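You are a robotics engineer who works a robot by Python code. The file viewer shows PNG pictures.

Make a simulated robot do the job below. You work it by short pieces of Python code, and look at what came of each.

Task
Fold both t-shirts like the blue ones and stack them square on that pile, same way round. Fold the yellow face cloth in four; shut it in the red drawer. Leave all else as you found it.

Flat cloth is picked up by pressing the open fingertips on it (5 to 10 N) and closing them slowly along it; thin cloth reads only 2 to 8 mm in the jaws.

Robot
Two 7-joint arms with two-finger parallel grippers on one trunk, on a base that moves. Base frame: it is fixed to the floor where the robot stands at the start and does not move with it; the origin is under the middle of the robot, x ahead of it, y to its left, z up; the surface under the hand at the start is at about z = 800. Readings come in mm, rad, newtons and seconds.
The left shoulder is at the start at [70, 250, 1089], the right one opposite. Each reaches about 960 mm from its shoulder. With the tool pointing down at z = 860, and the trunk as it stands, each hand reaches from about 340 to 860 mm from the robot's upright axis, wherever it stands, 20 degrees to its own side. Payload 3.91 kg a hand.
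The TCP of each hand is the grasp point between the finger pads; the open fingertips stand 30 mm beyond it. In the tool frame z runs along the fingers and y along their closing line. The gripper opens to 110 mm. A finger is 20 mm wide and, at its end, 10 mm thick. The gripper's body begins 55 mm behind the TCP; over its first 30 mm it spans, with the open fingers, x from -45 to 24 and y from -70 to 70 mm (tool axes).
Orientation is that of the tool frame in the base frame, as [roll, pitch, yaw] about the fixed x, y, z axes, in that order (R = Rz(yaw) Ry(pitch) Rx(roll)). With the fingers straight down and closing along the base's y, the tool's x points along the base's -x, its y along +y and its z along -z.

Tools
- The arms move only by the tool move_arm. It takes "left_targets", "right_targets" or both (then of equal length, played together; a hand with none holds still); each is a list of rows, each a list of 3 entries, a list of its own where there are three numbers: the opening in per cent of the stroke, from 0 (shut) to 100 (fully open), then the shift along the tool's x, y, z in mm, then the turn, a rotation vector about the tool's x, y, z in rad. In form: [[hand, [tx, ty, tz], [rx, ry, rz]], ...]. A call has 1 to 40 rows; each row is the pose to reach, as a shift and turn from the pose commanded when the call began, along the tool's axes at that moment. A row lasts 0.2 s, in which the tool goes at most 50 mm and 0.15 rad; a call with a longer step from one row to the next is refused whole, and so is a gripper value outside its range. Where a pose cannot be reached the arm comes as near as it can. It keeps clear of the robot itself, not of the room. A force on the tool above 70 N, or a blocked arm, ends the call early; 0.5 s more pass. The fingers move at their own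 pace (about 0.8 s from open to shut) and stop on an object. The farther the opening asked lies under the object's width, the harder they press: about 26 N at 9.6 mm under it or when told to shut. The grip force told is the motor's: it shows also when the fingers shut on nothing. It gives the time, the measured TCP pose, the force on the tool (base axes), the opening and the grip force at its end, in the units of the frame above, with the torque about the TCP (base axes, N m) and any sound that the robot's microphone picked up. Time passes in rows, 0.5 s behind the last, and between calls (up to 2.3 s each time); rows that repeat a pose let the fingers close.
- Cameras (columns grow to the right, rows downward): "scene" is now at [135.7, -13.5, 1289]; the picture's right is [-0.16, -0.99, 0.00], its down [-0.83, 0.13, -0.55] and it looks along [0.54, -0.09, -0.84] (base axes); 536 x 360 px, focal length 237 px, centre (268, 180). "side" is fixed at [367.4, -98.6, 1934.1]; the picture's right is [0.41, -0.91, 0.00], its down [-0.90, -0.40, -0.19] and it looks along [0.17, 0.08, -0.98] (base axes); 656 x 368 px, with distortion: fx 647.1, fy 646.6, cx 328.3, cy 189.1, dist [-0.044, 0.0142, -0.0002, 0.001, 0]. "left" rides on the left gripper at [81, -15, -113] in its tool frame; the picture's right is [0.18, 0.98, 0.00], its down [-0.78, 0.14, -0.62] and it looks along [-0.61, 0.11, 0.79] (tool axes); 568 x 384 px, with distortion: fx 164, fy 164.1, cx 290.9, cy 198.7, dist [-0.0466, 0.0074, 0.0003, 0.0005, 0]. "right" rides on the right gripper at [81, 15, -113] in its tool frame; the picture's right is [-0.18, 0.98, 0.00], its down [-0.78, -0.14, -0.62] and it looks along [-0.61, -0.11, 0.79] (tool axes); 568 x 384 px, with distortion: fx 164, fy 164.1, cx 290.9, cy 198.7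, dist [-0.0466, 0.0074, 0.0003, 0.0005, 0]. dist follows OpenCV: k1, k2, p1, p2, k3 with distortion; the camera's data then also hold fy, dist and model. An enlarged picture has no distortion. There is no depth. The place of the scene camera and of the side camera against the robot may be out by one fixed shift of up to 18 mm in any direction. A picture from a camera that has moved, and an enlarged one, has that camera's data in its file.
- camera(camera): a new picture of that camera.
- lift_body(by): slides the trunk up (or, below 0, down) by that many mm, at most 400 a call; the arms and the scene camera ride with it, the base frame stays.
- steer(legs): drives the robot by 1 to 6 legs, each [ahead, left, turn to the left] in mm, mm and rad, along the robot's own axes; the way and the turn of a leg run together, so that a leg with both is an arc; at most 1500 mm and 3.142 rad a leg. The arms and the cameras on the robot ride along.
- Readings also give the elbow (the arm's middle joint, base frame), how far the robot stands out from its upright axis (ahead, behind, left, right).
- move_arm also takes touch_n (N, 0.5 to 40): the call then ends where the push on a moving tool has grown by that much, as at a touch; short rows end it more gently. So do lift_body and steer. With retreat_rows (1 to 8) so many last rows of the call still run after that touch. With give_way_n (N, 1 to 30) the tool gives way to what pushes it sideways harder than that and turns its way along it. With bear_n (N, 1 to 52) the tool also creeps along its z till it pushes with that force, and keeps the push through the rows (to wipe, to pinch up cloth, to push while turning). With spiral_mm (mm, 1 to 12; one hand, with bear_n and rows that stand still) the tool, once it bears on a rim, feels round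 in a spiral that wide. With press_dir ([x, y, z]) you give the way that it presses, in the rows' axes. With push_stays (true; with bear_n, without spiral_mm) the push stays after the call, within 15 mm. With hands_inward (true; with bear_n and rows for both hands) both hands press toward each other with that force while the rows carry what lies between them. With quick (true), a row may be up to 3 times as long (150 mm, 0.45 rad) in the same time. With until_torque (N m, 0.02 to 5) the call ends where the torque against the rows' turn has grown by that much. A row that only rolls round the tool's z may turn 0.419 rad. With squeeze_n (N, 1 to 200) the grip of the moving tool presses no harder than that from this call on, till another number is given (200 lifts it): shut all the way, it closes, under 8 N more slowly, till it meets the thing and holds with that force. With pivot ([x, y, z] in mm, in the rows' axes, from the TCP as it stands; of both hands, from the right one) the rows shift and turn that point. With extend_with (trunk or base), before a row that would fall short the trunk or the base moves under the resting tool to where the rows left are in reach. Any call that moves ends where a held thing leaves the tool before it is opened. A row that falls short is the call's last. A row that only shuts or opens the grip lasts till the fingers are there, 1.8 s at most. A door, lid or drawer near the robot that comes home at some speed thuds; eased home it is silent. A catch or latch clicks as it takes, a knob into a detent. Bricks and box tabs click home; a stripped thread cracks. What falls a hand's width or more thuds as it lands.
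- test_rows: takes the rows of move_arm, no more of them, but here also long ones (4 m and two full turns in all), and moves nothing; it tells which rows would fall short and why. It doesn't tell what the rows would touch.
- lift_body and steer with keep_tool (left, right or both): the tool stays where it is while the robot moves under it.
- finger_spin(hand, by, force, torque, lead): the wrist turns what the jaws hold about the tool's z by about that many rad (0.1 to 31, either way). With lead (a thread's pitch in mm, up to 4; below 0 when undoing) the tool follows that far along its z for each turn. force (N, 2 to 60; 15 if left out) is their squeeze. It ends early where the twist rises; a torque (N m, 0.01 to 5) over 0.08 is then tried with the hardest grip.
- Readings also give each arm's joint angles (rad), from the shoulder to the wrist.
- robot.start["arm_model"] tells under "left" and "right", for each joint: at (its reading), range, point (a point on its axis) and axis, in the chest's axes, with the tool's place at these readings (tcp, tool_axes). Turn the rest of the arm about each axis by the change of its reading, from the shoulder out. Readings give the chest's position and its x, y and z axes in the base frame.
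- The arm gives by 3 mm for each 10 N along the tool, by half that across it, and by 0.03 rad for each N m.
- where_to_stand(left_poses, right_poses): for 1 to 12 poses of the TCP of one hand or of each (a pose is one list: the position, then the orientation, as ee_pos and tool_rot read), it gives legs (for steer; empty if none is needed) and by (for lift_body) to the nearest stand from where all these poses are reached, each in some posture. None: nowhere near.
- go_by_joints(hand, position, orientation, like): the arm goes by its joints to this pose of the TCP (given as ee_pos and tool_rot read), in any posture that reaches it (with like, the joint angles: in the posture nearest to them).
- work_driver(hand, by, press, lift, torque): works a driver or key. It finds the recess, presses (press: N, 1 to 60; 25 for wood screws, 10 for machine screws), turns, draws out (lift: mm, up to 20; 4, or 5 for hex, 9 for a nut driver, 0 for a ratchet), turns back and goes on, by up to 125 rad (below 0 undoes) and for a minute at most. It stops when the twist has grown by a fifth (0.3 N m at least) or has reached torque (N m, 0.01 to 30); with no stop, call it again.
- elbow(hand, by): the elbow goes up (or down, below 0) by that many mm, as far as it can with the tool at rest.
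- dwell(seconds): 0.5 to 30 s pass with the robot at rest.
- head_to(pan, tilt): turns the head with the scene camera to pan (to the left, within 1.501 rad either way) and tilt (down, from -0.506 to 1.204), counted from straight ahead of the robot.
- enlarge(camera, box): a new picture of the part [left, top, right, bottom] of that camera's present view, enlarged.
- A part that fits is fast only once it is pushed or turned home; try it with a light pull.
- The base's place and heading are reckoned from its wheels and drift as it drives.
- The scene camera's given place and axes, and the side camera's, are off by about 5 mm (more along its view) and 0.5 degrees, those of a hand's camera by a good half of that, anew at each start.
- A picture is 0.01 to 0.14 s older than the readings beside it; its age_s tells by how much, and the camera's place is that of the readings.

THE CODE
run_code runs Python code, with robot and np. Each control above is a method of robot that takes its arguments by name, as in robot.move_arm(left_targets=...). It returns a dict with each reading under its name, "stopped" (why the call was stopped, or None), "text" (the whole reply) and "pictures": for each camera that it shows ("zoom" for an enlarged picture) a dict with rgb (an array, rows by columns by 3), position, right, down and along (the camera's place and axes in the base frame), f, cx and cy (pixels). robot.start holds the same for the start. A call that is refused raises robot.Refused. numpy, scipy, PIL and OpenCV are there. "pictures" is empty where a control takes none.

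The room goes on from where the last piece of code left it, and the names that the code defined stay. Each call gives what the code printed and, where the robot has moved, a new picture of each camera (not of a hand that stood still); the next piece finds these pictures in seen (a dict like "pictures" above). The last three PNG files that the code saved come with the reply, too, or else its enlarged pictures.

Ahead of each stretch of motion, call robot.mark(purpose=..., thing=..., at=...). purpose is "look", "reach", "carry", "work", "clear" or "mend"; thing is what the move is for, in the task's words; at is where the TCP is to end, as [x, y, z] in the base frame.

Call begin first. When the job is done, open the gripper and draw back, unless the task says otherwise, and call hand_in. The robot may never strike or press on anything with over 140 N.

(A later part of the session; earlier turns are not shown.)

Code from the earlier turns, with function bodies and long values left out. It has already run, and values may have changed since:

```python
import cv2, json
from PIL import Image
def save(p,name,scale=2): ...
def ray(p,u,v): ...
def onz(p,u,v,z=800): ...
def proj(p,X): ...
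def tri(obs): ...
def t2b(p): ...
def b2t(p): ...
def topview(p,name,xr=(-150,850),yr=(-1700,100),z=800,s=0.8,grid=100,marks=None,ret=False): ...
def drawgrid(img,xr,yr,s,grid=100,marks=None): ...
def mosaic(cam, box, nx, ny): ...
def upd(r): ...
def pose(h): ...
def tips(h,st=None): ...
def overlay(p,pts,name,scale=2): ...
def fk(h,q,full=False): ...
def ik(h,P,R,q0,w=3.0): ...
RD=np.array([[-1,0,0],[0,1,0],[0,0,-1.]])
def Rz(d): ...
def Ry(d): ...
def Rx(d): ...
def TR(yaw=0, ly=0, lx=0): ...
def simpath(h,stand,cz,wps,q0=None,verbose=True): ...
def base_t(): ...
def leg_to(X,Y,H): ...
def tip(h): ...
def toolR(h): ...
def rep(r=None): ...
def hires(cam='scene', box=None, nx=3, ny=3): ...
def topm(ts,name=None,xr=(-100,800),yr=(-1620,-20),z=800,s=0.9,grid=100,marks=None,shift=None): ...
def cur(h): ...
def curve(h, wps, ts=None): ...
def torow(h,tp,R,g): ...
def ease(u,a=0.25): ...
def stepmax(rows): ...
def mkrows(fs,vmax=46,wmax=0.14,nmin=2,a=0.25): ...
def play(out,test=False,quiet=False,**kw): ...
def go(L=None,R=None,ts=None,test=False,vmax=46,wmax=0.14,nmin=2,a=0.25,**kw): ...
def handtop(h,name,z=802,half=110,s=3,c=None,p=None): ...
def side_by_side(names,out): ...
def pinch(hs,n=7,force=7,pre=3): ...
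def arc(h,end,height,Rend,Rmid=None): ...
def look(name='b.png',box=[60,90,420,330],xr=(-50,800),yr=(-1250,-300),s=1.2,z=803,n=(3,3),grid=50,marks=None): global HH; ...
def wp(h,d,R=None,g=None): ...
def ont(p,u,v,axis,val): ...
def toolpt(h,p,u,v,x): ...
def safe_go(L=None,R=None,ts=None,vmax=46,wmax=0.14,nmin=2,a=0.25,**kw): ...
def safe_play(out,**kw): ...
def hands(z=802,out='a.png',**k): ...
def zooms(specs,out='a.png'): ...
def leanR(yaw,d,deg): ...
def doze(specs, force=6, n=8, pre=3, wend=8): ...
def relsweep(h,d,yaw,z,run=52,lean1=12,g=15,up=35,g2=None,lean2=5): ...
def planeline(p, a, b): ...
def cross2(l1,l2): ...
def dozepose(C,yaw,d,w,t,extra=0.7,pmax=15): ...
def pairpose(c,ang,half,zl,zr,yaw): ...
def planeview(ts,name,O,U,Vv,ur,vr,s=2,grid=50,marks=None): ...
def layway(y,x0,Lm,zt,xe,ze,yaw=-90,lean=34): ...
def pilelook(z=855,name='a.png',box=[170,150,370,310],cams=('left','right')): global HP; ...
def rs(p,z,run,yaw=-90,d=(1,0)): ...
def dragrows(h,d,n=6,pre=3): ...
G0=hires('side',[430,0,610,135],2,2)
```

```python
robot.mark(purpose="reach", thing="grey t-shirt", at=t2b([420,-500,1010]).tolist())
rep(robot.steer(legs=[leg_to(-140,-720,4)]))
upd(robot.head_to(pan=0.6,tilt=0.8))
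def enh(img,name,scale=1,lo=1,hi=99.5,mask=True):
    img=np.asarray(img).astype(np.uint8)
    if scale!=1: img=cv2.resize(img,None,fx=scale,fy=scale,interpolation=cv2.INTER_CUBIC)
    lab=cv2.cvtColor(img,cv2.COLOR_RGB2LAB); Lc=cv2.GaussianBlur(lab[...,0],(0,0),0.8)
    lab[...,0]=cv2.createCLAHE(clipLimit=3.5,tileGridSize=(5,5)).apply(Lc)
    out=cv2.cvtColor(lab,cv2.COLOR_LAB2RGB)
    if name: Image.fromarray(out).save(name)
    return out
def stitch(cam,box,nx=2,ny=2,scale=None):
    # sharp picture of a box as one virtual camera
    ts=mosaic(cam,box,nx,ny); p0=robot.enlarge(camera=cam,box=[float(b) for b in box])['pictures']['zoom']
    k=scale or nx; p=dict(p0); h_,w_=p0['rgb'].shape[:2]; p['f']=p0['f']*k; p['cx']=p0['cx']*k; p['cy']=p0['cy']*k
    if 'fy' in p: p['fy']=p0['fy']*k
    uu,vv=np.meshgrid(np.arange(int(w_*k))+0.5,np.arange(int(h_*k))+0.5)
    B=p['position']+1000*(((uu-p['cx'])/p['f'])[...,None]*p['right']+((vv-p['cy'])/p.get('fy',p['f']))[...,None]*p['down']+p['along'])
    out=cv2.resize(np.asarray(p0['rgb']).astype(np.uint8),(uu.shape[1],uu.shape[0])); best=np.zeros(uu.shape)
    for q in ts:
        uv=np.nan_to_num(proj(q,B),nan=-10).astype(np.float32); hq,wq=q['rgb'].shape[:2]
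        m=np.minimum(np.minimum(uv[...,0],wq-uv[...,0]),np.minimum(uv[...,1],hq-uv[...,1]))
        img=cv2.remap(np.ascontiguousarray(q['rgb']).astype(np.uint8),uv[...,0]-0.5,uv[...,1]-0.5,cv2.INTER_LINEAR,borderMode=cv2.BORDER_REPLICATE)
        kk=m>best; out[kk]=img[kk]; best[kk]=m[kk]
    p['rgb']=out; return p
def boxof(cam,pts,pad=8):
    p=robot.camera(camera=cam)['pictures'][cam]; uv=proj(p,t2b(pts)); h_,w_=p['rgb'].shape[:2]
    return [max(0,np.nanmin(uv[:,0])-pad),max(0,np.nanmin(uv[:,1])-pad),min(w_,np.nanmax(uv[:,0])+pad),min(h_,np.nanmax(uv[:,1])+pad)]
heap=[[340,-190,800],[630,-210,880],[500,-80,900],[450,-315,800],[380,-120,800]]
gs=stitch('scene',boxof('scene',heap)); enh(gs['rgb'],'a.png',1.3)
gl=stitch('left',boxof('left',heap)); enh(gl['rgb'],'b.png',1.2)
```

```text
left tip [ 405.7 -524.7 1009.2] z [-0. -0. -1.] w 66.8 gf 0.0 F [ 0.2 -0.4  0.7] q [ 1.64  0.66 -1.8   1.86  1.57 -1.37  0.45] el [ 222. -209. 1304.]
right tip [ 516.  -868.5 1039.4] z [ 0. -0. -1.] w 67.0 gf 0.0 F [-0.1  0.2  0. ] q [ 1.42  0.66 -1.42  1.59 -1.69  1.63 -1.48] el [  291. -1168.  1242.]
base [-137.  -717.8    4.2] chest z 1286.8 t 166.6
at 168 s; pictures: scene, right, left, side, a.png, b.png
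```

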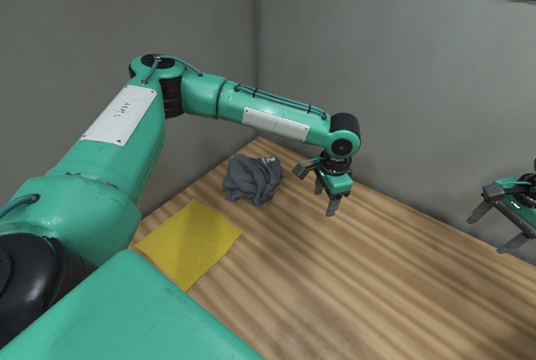

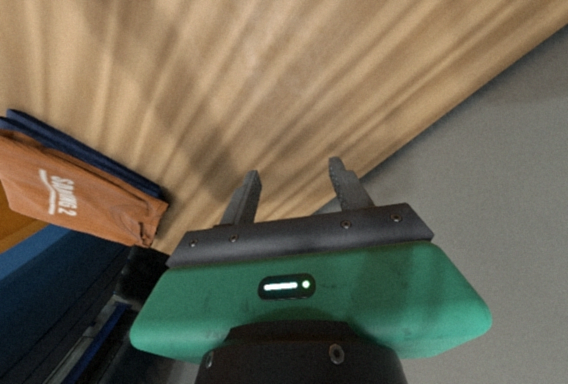

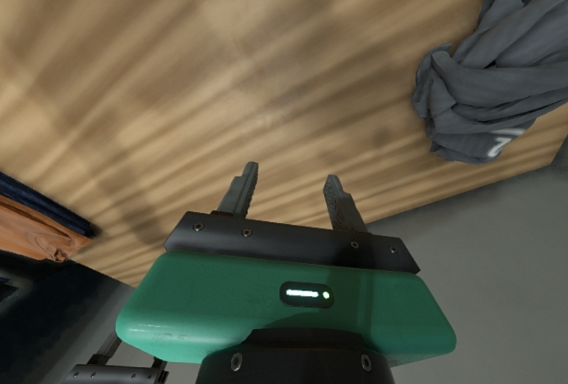

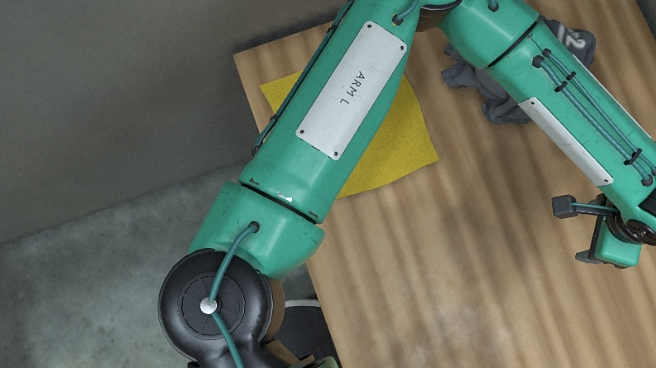

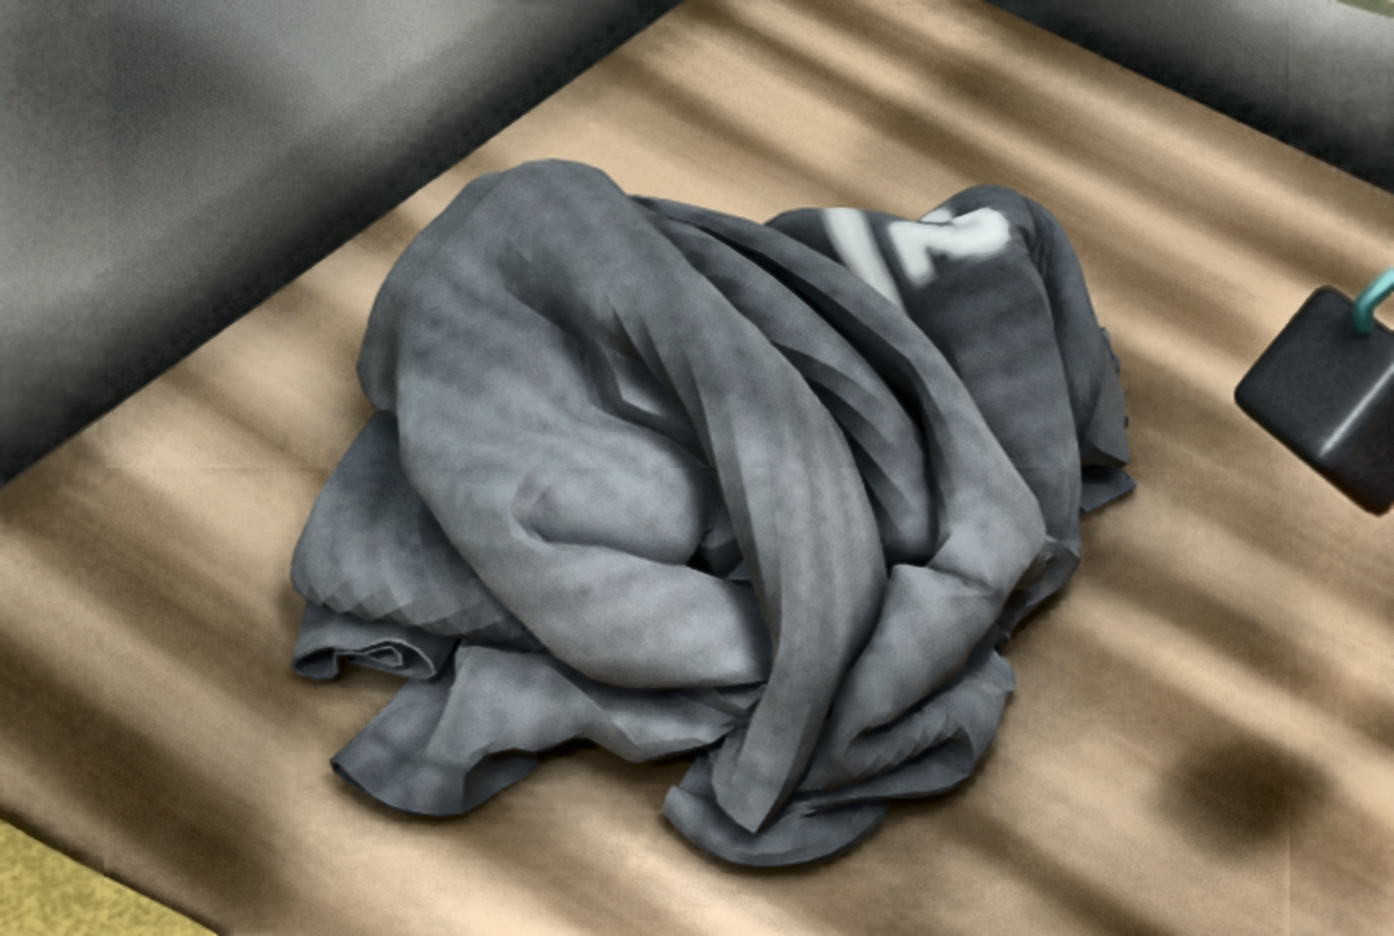

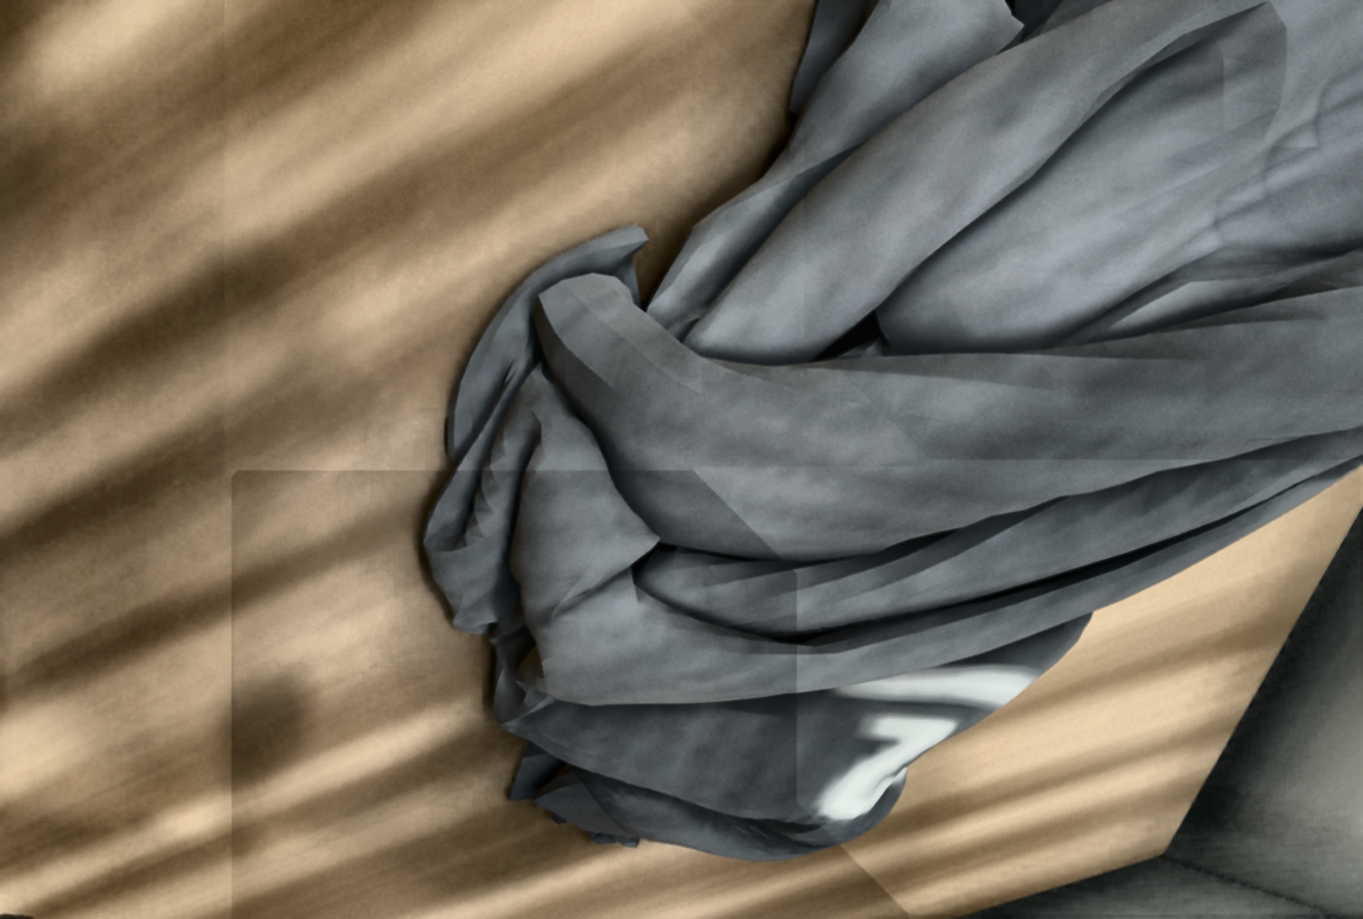

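```python
img=topm(G0,None,xr=(320,440),yr=(-320,-110),z=808,s=6); enh(img,'a.png')
g2=robot.enlarge(camera='scene',box=boxof('scene',[[335,-170,800],[400,-230,820],[390,-130,830]],4))['pictures']['zoom']; enh(g2['rgb'],'b.png',2.2)
print(b2t(onz(gs,332/1.3,765/1.3,805)))
```

```text
[ 343.34413101 -164.28271068  805.        ]
at 168 s; pictures: a.png, b.png
```

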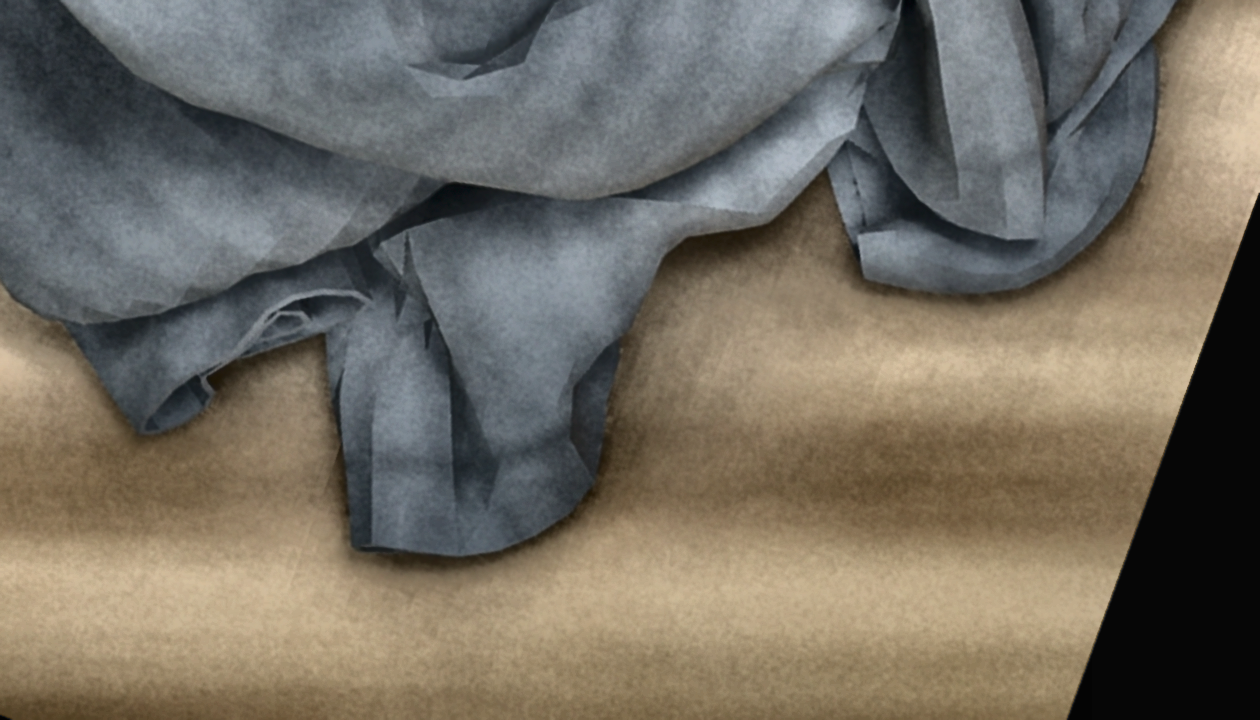

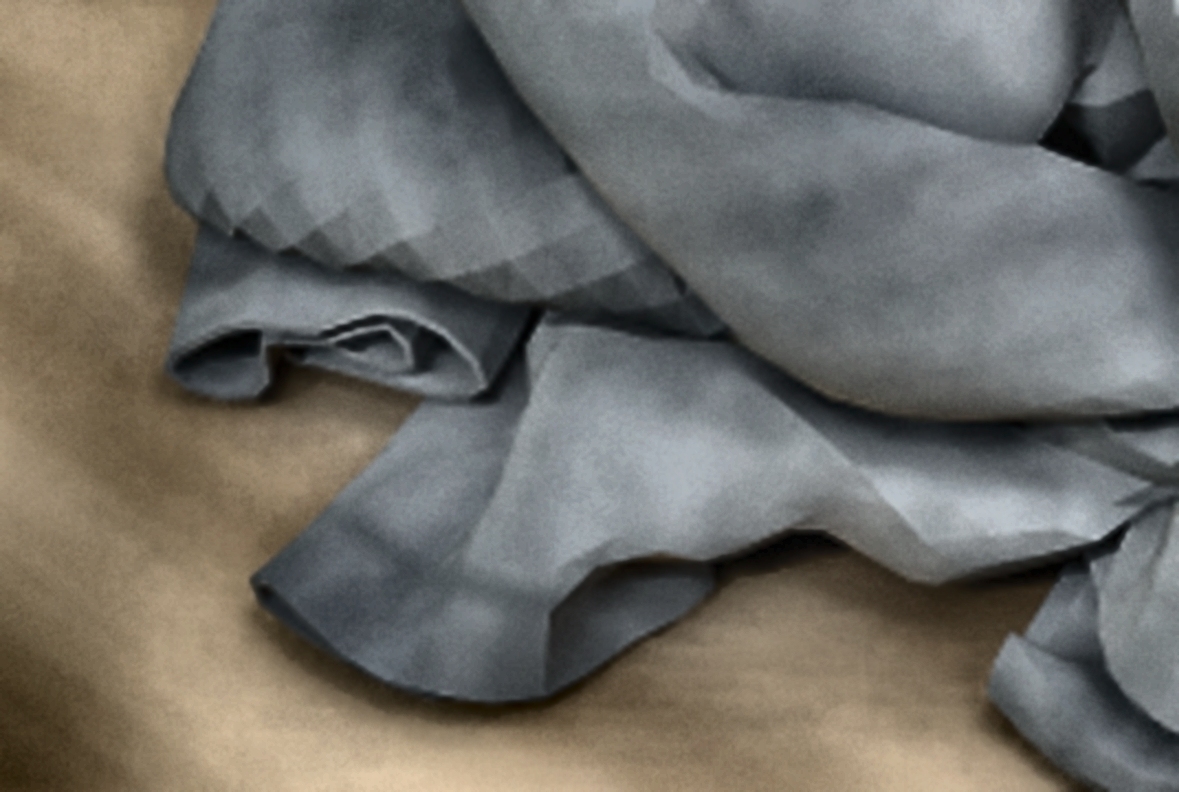

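```python
st=tuple(base_t())
simpath('left',st,1287,[([380,-330,960],TR(-20)),([358,-178,850],TR(0)),([358,-178,802],TR(0,0,-5))]);
simpath('left',st,1287,[([380,-330,960],TR(-100)),([358,-178,850],TR(-180)),([358,-178,802],TR(-180,0,-5))]);
```

```text
left [ 380 -330  960] err 0.0 [ 1.58  1.05 -1.87  1.84  1.5  -1.29  0.37] elbow [ 100. -111. 1284.]
left [ 358 -178  850] err 0.0 [ 1.41  1.18 -1.94  1.57  1.5  -1.06  0.34] elbow [  49.  -89. 1253.]
left [ 358 -178  802] err 0.0 [ 1.3   1.14 -1.92  1.45  1.62 -0.95  0.21] elbow [  60.  -96. 1232.]
left [ 380 -330  960] err 0.0 [ 1.6   1.05 -1.9   1.84  1.51 -1.28 -1.02] elbow [ 101. -111. 1288.]
left [ 358 -178  850] err 0.0 [ 1.44  1.18 -1.98  1.57  1.52 -1.04 -2.8 ] elbow [  51.  -90. 1258.]
left [ 358 -178  802] err 0.0 [ 1.33  1.13 -1.97  1.45  1.64 -0.93 -2.93] elbow [  63.  -97. 1236.]
at 168 s; pictures: none, as the robot has not moved
```

```python
robot.mark(purpose="reach", thing="grey t-shirt, free corner", at=t2b([358,-178,832]).tolist())
r=safe_go(L=[([372,-320,965],TR(-30),45),([355,-190,895],TR(-3),35),([355,-180,850],TR(0),35)],ts=[0.5,0.87,1])
p=robot.enlarge(camera='left',box=[150,60,440,256])['pictures']['zoom']; handtop('left','a.png',z=805,half=80,s=5,p=p)
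```

```text
["left joints allow a turn about the tool's z of: [3.316, -2.618]"]
left tip [ 354.3 -179.1  849.4] z [ 0.  0. -1.] w 38.9 gf 0.0 F [ 0.  -0.6  0.6] q [ 1.42  1.21 -1.94  1.62  1.48 -1.06  0.37] el [  42.  -85. 1254.]
right tip [ 515.8 -868.9 1039.6] z [ 0. -0. -1.] w 67.0 gf 0.0 F [-0.2  0.1  0. ] q [ 1.42  0.66 -1.42  1.59 -1.7   1.63 -1.48] el [  291. -1168.  1240.]
base [-136.9 -718.     4.2] chest z 1285.7 t 171.6
at 172 s; pictures: scene, left, side, a.png
```

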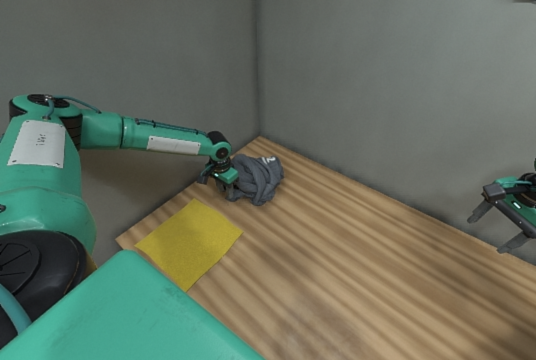

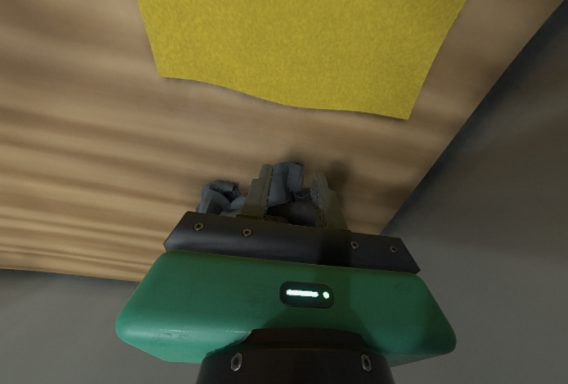

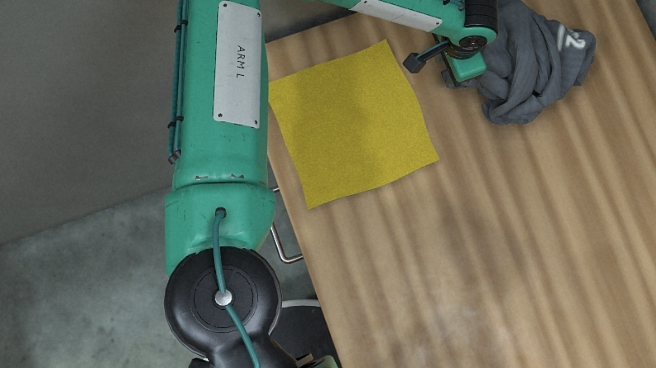

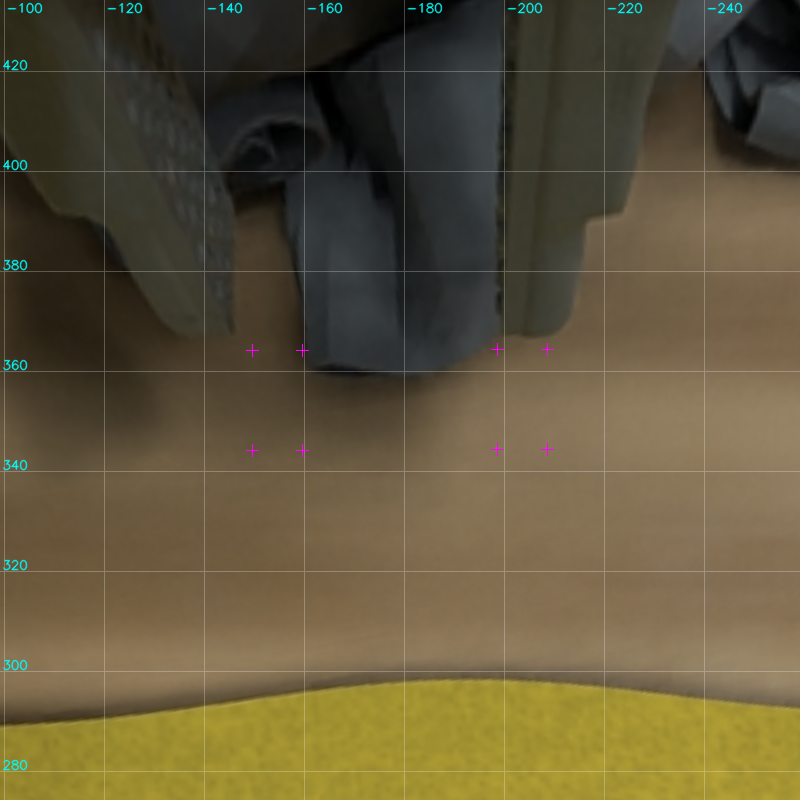

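```python
safe_go(L=[dozepose([373,-194,840],0,(0,1),41,3.5),dozepose([374,-194,812],0,(0,1),41,3.5)],nmin=5,quiet=True)
r=doze({'left':(0,(0,1),41,3.5)},pre=3,n=6,wend=8,force=6)
zooms([('left',[220,120,370,222])])
```

```text
["left joints allow a turn about the tool's z of: [2.967, -2.967]"]
left tip [ 373.5 -190.8  804.9] z [ 0.   -0.2  -0.98] w 4.2 gf 26.0 F [-0.9  1.2  5. ] q [ 1.28  1.13 -1.88  1.41  1.76 -0.95  0.1 ] el [  65.  -97. 1228.]
right tip [ 515.7 -869.1 1039.6] z [ 0. -0. -1.] w 67.0 gf 0.0 F [-0.1  0.1 -0.1] q [ 1.42  0.66 -1.42  1.59 -1.7   1.63 -1.48] el [  291. -1168.  1241.]
base [-136.9 -718.     4.2] chest z 1287.1 t 177.5
at 178 s; pictures: scene, left, side, a.png
```

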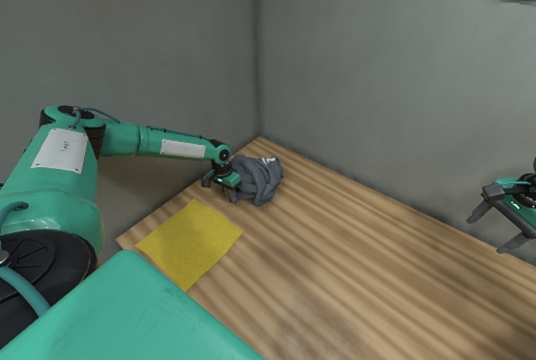

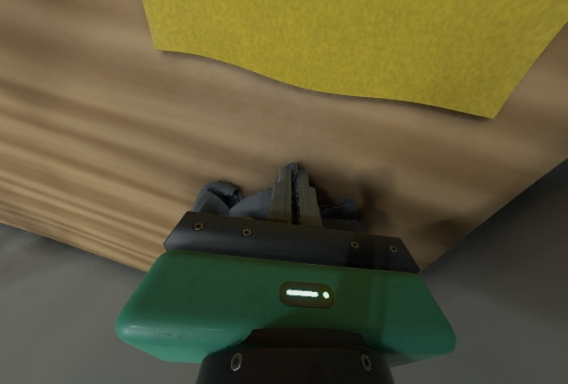

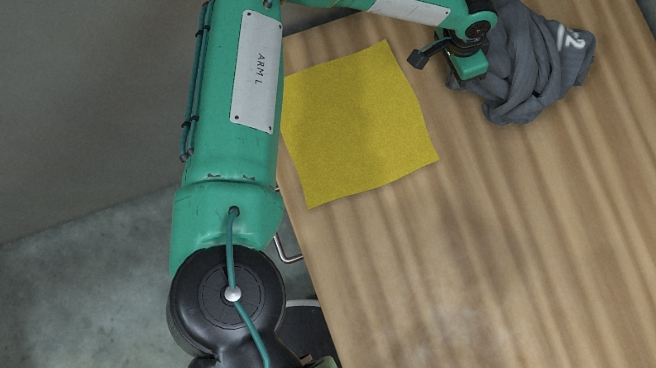

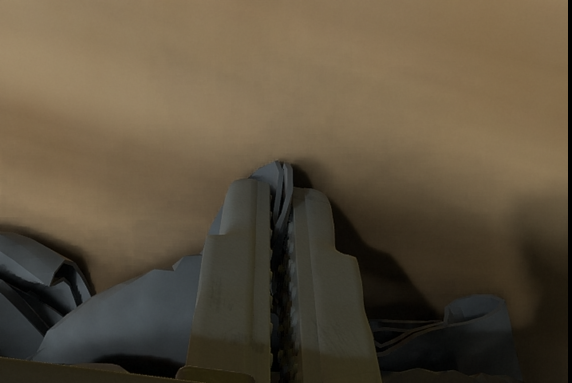

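```python
robot.mark(purpose="work", thing="grey t-shirt, lift to let it hang out", at=t2b([430,-680,1570]).tolist())
L=[([395,-215,930],TR(0,0,-8),0),([450,-400,1150],TR(0,-8,-15),0),([440,-680,1340],TR(0,-25,-25),0)]
R_=[([480,-890,1040],TR(-35),60),([400,-970,1045],TR(-50),50),([320,-1060,1050],TR(-70),40)]
r=safe_go(L=L,R=R_,ts=[0.17,0.55,1],nmin=22,a=0.15)
rep(robot.lift_body(by=215))
upd(robot.head_to(pan=0.05,tilt=0.7))
```

```text
["left joints allow a turn about the tool's z of: [4.363, -1.571]", "right joints allow a turn about the tool's z of: [4.014, -1.92]"]
left tip [ 439.1 -678.4 1340.6] z [ 0.42 -0.39 -0.82] w 4.0 gf 26.2 F [ 0.3 -0.4 -0.2] q [ 2.04  0.54 -1.51  1.82  1.72 -1.22  1.39] el [ 215. -252. 1447.]
right tip [  320.4 -1061.   1048.6] z [-0.  0. -1.] w 44.9 gf 0.0 F [-0.2  0.1  0. ] q [ 1.32  1.37 -1.35  2.22 -1.62  1.58 -1.01] el [   75. -1342.  1268.]
base [-136.9 -718.     4.2] chest z 1287.7 t 183.0
left tip [ 439.8 -679.4 1554.6] z [ 0.42 -0.39 -0.82] w 4.0 gf 26.0 F [ 0.4 -0.4 -0.6] q [ 2.04  0.54 -1.52  1.82  1.73 -1.22  1.39] el [ 214. -252. 1663.]
right tip [  321.4 -1061.3  1263.4] z [-0.  0. -1.] w 44.9 gf 0.2 F [-0.1 -0.  -0.2] q [ 1.34  1.37 -1.37  2.22 -1.62  1.58 -1.01] el [   75. -1342.  1483.]
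base [-136.9 -718.     4.2] chest z 1501.5 t 186.4
at 188 s; pictures: scene, right, left, side
```

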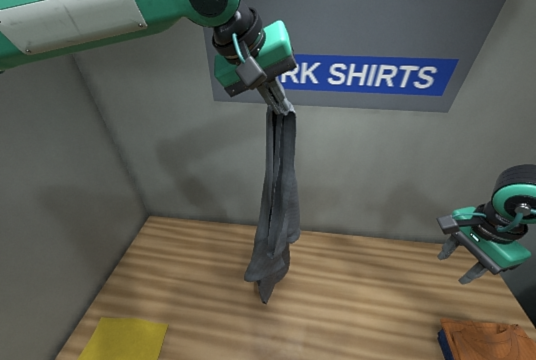

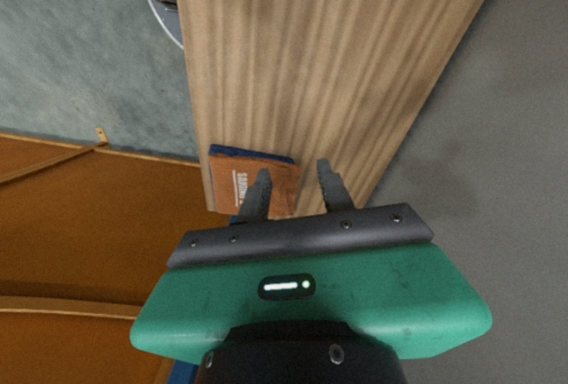

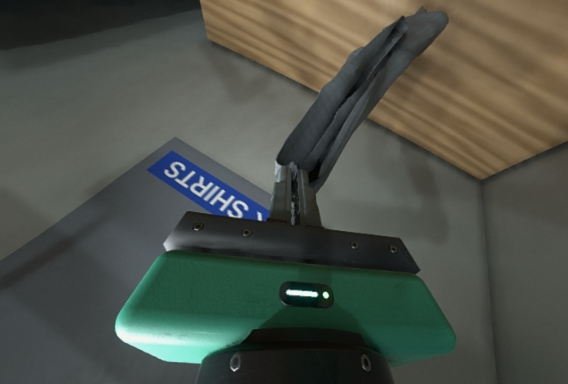

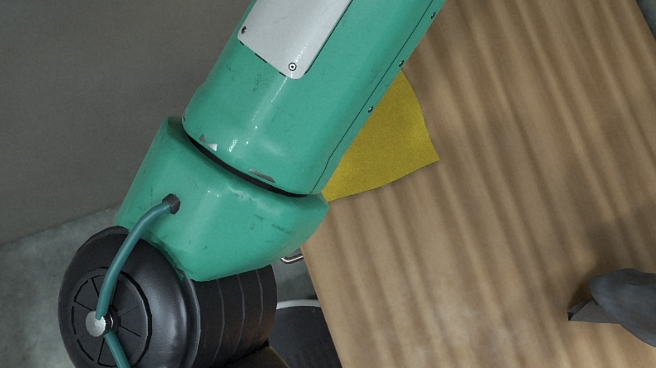

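```python
def tall(cam,box,ny=3,k=None):
    ts=mosaic(cam,box,1,ny); return ts
gs=stitch('scene',[150,90,390,310],3,3,scale=3)
c=gs['rgb']; enh(c[:,c.shape[1]//4:3*c.shape[1]//4],'a.png',1.2)
ts=mosaic('scene',[230,90,320,310],1,4)
planeview(ts,'/tmp/w/v.png',[440,0,0],[0,1,0],[0,0,1],(-830,-530),(760,1600),s=1.7,grid=50)
enh(np.array(Image.open('/tmp/w/v.png')),'b.png')
gl=stitch('left',[260,0,470,200],2,2); enh(gl['rgb'],'c.png',1.3)
```

```text
at 189 s; pictures: v.png, b.png, c.png
```

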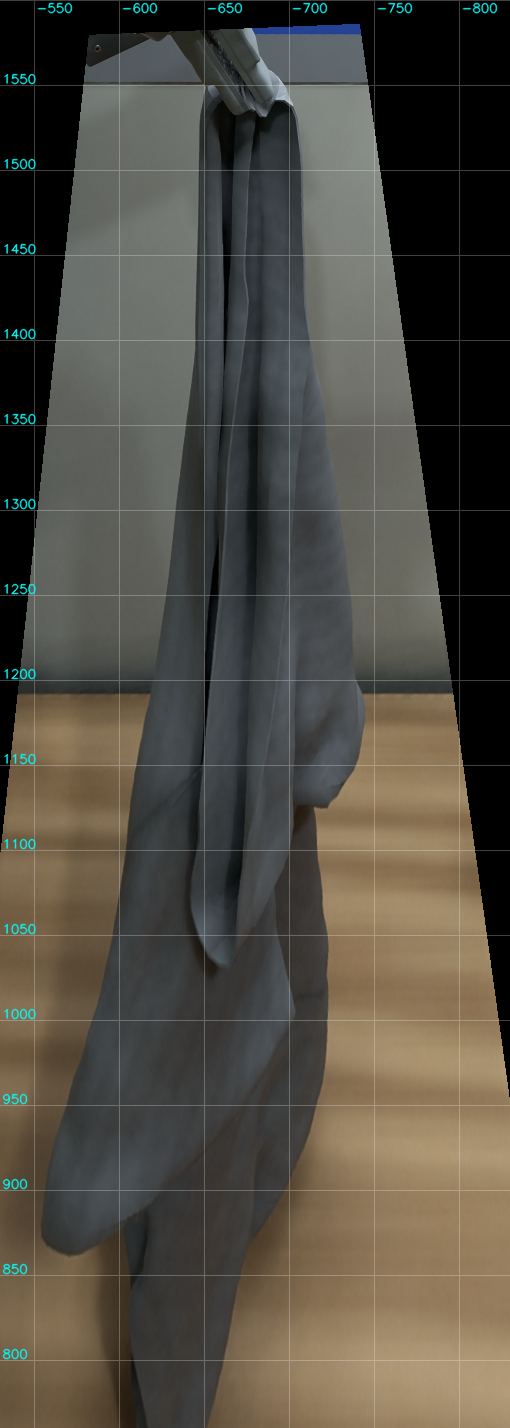

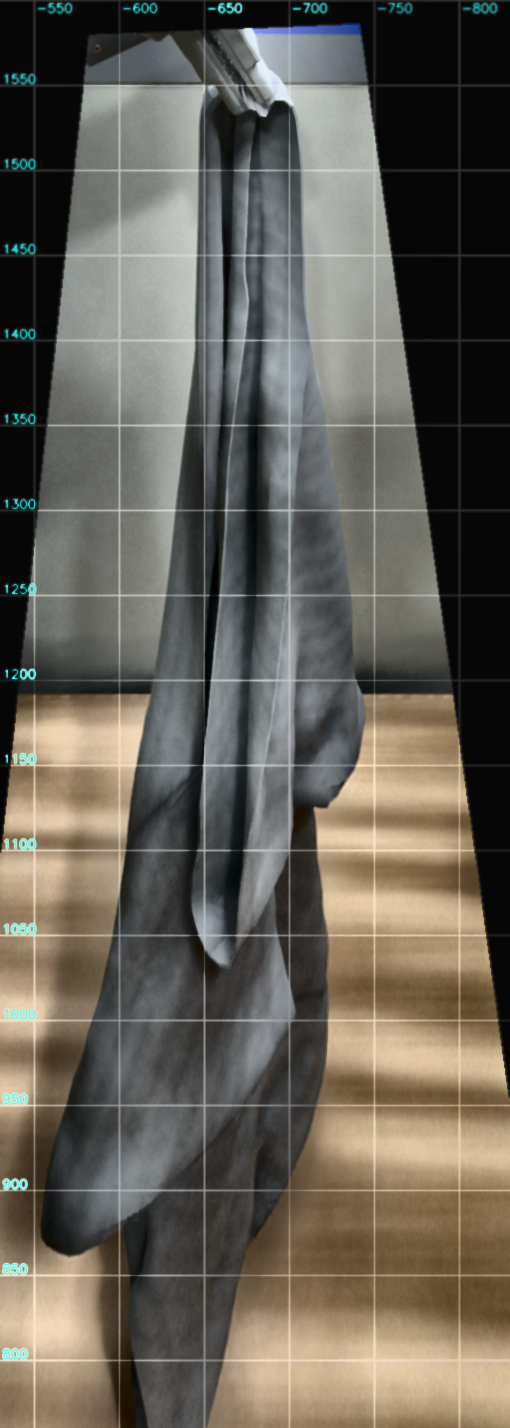

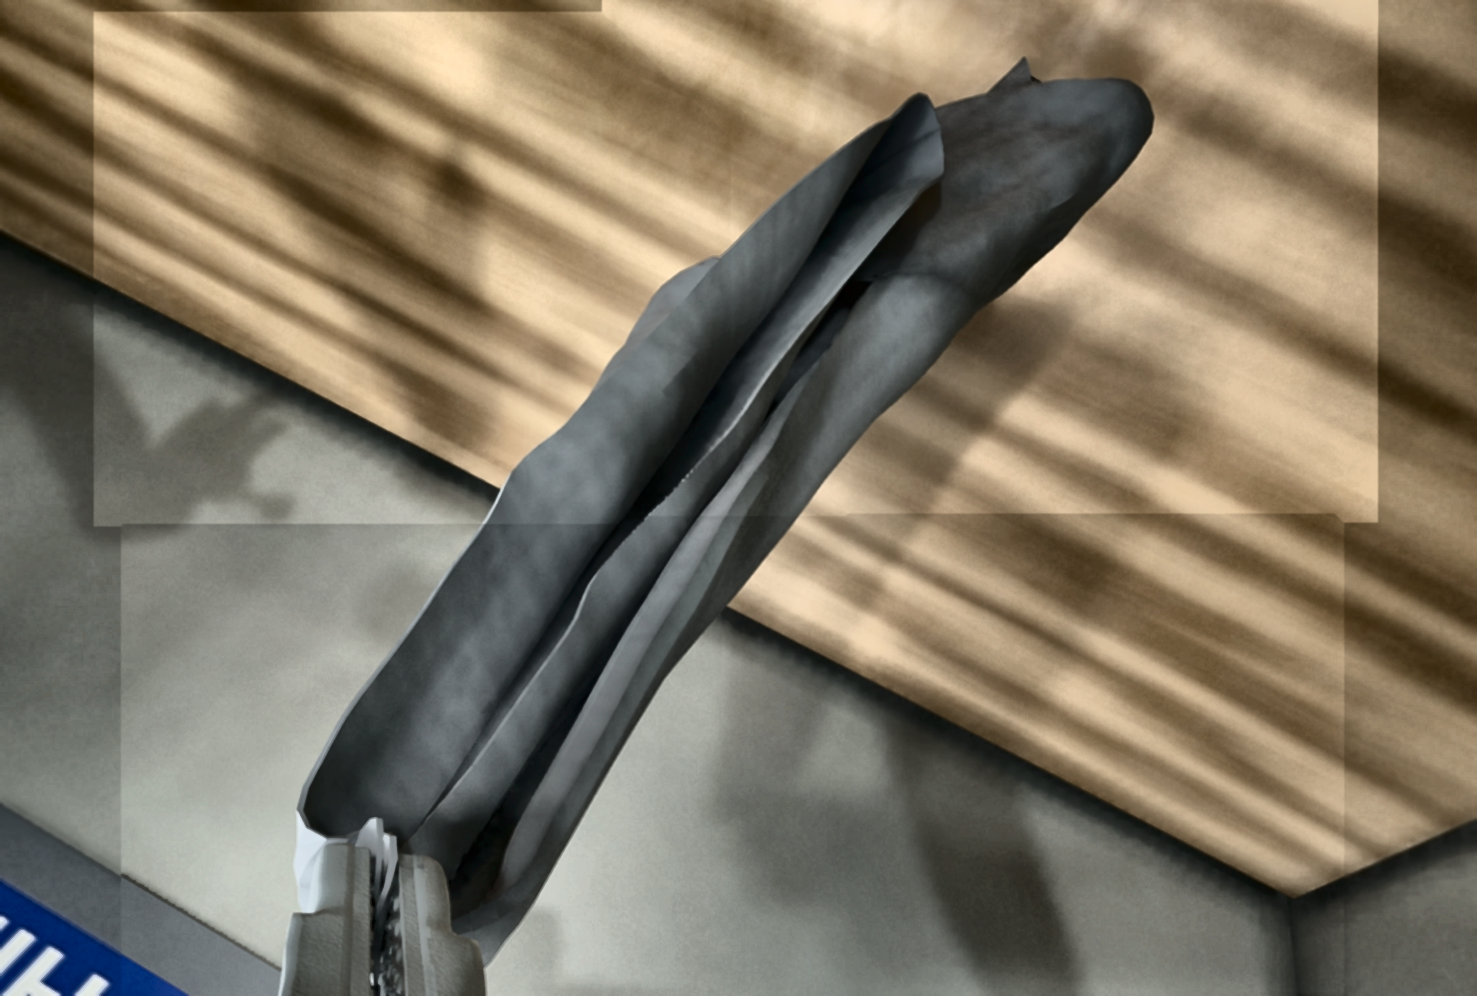

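```python
ps=robot.camera(camera='scene')['pictures']['scene']
uv=proj(ps,t2b([440,-661,1031]))
X,e=tri([(ps,uv[0],uv[1]),(gl,920/1.3,94/1.3)]); print(b2t(X),e)
uv=proj(ps,t2b([440,-570,862])); X2,e=tri([(ps,uv[0],uv[1]),(gl,1145/1.3,95/1.3)]); print('sleeve',b2t(X2),e)
print('cams',b2t(ps['position']),b2t(gl['position']))
st=tuple(base_t())
q=simpath('right',st,1501,[([300,-900,1200],TR(-40,-25)),([270,-700,1130],TR(0,-62)),([390,-660,1100],TR(0,-68)),([330,-720,1200],TR(0,-40)),([200,-800,1400],TR(0,-10)),([150,-820,1530],TR(0,0,10))])
```

```text
[ 376.36504165 -670.49434504 1137.67768457] [np.float64(3.1353066734724546), np.float64(3.1353066734727384)]
sleeve [ 373.51758586 -589.10071584  998.28423776] [np.float64(1.8545368365651125), np.float64(1.8545368365650132)]
cams [  19.10679697 -703.07502467 1728.3       ] [ 304.50123015 -651.70472673 1646.3       ]
right [ 300 -900 1200] err 0.0 [ 1.18  0.99 -1.55  2.49 -2.38  1.56 -0.87] elbow [  188. -1270.  1413.]
right [ 270 -700 1130] err 0.0 [ 1.43 -0.11 -2.39  2.17 -2.74  1.99 -0.51] elbow [ 333. -876. 1434.]
right [ 390 -660 1100] err 0.0 [ 1.47 -0.12 -2.44  1.84 -2.81  1.73 -0.6 ] elbow [ 334. -873. 1447.]
right [ 330 -720 1200] err 0.0 [ 1.74  0.21 -2.15  2.26 -2.37  1.48 -0.82] elbow [ 342. -998. 1559.]
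right [ 200 -800 1400] err 0.0 [ 2.01  0.62 -1.54  2.47 -1.29  1.53 -1.22] elbow [  268. -1154.  1647.]
right [ 150 -820 1530] err 0.0 [ 2.13  0.79 -1.24  2.35 -0.8   1.59 -1.36] elbow [  213. -1214.  1664.]
at 189 s; pictures: none, as the robot has not moved
```

```python
Ra=Rz(28)@Ry(-62)@RD; f=Ra[:,2]; print(f)
tgt=np.array([388,-668,1128.])
W=[([310,-900,1190],TR(-25,-25),42),(tgt-105*f,Ra,42)]
simpath('right',st,1501,[(w[0],w[1]) for w in W]+[(tgt+20*f,Ra)])
robot.mark(purpose="reach", thing="grey t-shirt, other hem corner", at=t2b(tgt).tolist())
r=safe_go(R=W,ts=[0.5,1])
gr=stitch('right',[150,40,440,236],2,2); enh(gr['rgb'],'a.png',1.2)
gs=stitch('scene',[210,190,330,310],2,2); enh(gs['rgb'],'b.png',1.2)
gl=robot.enlarge(camera='left',box=[350,0,470,90])['pictures']['zoom']; enh(gl['rgb'],'c.png',2)
```

```text
[ 0.77959645  0.41451879 -0.46947156]
right [ 310 -900 1190] err 0.0 [ 1.2   0.99 -1.6   2.45 -2.39  1.51 -1.13] elbow [  191. -1269.  1417.]
right [ 306. -712. 1177.] err 33.8 [ 1.84 -0.12 -2.55  2.35 -2.84  1.55 -0.54] elbow [ 328. -875. 1593.]
right [ 404. -660. 1119.] err 38.8 [ 1.75 -0.09 -2.55  1.98 -2.84  1.25 -0.69] elbow [ 337. -884. 1556.]
Traceback (most recent call last):
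  File "code66", line 7, in <module>
    r=safe_go(R=W,ts=[0.5,1])
  File "code26", line 5, in safe_go
    return safe_play(out,**kw)
  File "code26", line 9, in safe_play
    raise RuntimeError(t)
RuntimeError: right hand would fall short: row 15, 16, 17, 18, 19, 20, 21 (row 15: joint 3, 4, 5 at its end (1 is at the shoulder); short by 3.0 mm and 0.035 rad; another posture of the arm reaches the last pose; with extend_with the robot looks for a place from which the rows are in reach)
at 189 s; pictures: scene, side
```

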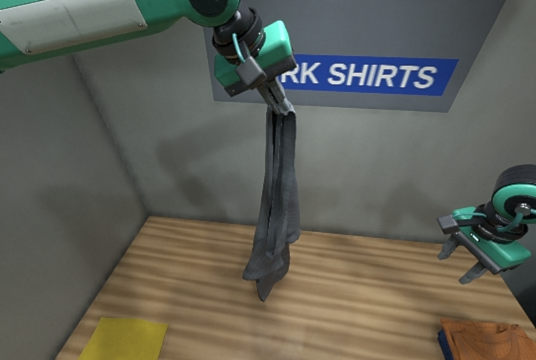

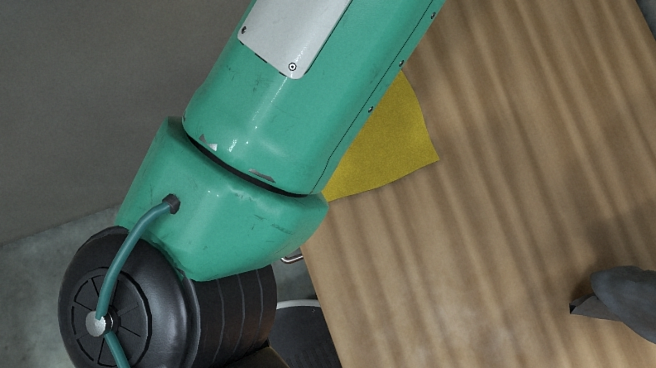

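```python
for yaw,pit in[(0,35),(0,45),(10,45),(20,50),(-10,35)]:
    Ra=Rz(yaw)@Ry(-(90-pit))@RD; f=Ra[:,2]
    W=[([330,-900,1220],TR(-35,-15),42),(tgt-100*f,Ra,42),(tgt+25*f,Ra,42)]
    out=mkrows({'right':curve('right',W)}); print(yaw,pit,robot.test_rows(right_targets=out['right'])['text'][:150])
    simpath('right',st,1501,[(w[0],w[1]) for w in W])
```

```text
0 35 every row is in reach
right [ 330 -900 1220] err 0.0 [ 1.29  0.97 -1.5   2.34 -2.05  1.53 -1.09] elbow [  203. -1264.  1438.]
right [ 306. -668. 1185.] err 0.0 [ 1.31  0.12 -1.98  2.18 -2.81  1.96 -0.99] elbow [ 333. -964. 1394.]
right [ 408. -668. 1114.] err 0.0 [ 1.36  0.16 -2.11  1.89 -2.84  1.6  -0.98] elbow [ 337. -979. 1410.]
0 45 every row is in reach
right [ 330 -900 1220] err 0.0 [ 1.29  0.97 -1.5   2.34 -2.05  1.53 -1.09] elbow [  203. -1264.  1438.]
right [ 317. -668. 1199.] err 0.0 [ 1.35  0.19 -1.85  2.18 -2.61  1.84 -1.07] elbow [ 337. -989. 1411.]
right [ 406. -668. 1110.] err 0.0 [ 1.29  0.23 -1.95  1.89 -2.73  1.54 -1.15] elbow [  329. -1009.  1389.]
10 45 every row is in reach
right [ 330 -900 1220] err 0.0 [ 1.29  0.97 -1.5   2.34 -2.05  1.53 -1.09] elbow [  203. -1264.  1438.]
right [ 318. -680. 1199.] err 0.0 [ 1.35  0.3  -1.87  2.26 -2.7   1.71 -1.23] elbow [  331. -1033.  1412.]
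right [ 405. -665. 1110.] err 0.0 [ 1.28  0.3  -1.94  1.93 -2.8   1.41 -1.29] elbow [  324. -1035.  1386.]
20 50 every row is in reach
right [ 330 -900 1220] err 0.0 [ 1.29  0.97 -1.5   2.34 -2.05  1.53 -1.09] elbow [  203. -1264.  1438.]
right [ 328. -690. 1205.] err 0.0 [ 1.37  0.43 -1.81  2.28 -2.62  1.52 -1.45] elbow [  321. -1083.  1424.]
right [ 403. -663. 1109.] err 0.0 [ 1.27  0.37 -1.88  1.95 -2.73  1.26 -1.52] elbow [  317. -1063.  1384.]
-10 35 every row is in reach
right [ 330 -900 1220] err 0.0 [ 1.29  0.97 -1.5   2.34 -2.05  1.53 -1.09] elbow [  203. -1264.  1438.]
right [ 307. -654. 1185.] err 0.0 [ 1.43 -0.04 -2.04  2.07 -2.54  1.99 -0.73] elbow [ 338. -901. 1440.]
right [ 408. -672. 1114.] err 0.0 [ 1.41  0.06 -2.16  1.83 -2.67  1.68 -0.81] elbow [ 341. -939. 1430.]
at 189 s; pictures: scene, side
```

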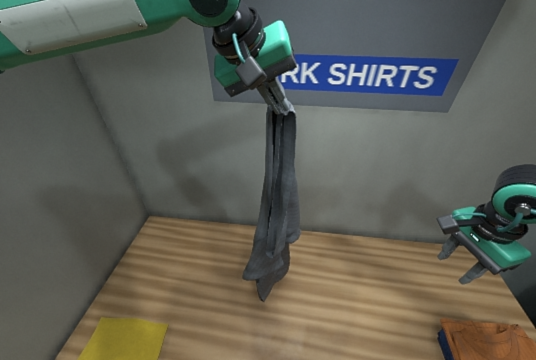

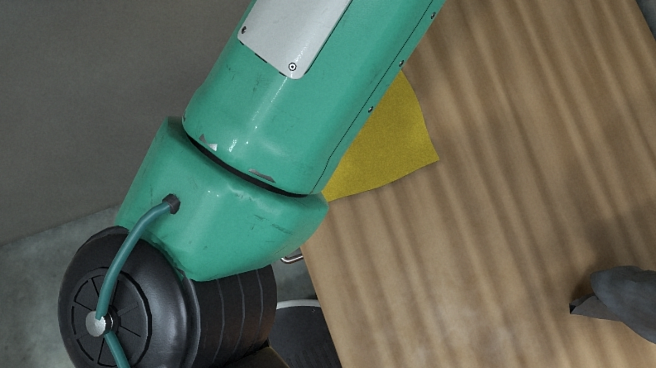

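```python
Ra=Ry(-48)@RD; f=Ra[:,2]
W=[([315,-880,1220],TR(-33,-18),42),(tgt-100*f,Ra,42)]
r=safe_go(R=W)
gr=stitch('right',[150,40,440,236],2,2); enh(gr['rgb'],'a.png',1.2)
gs=stitch('scene',[210,190,330,310],2,2); enh(gs['rgb'],'b.png',1.2)
gl=robot.enlarge(camera='left',box=[350,0,470,90])['pictures']['zoom']; enh(gl['rgb'],'c.png',2)
```

```text
["right joints allow a turn about the tool's z of: [4.189, -2.094]"]
left tip [ 439.2 -676.7 1554.8] z [ 0.42 -0.39 -0.82] w 4.0 gf 26.0 F [ 0.2 -0.6 -0.6] q [ 2.04  0.54 -1.52  1.83  1.73 -1.21  1.4 ] el [ 214. -252. 1664.]
right tip [ 314.2 -667.4 1193.7] z [ 0.74 -0.   -0.67] w 44.9 gf 0.1 F [0.5 0.9 0. ] q [ 1.61  0.03 -2.11  2.2  -2.47  1.72 -0.75] el [ 350. -929. 1511.]
base [-136.9 -718.     4.2] chest z 1503.6 t 193.0
at 193 s; pictures: scene, right, side, a.png, b.png, c.png
```

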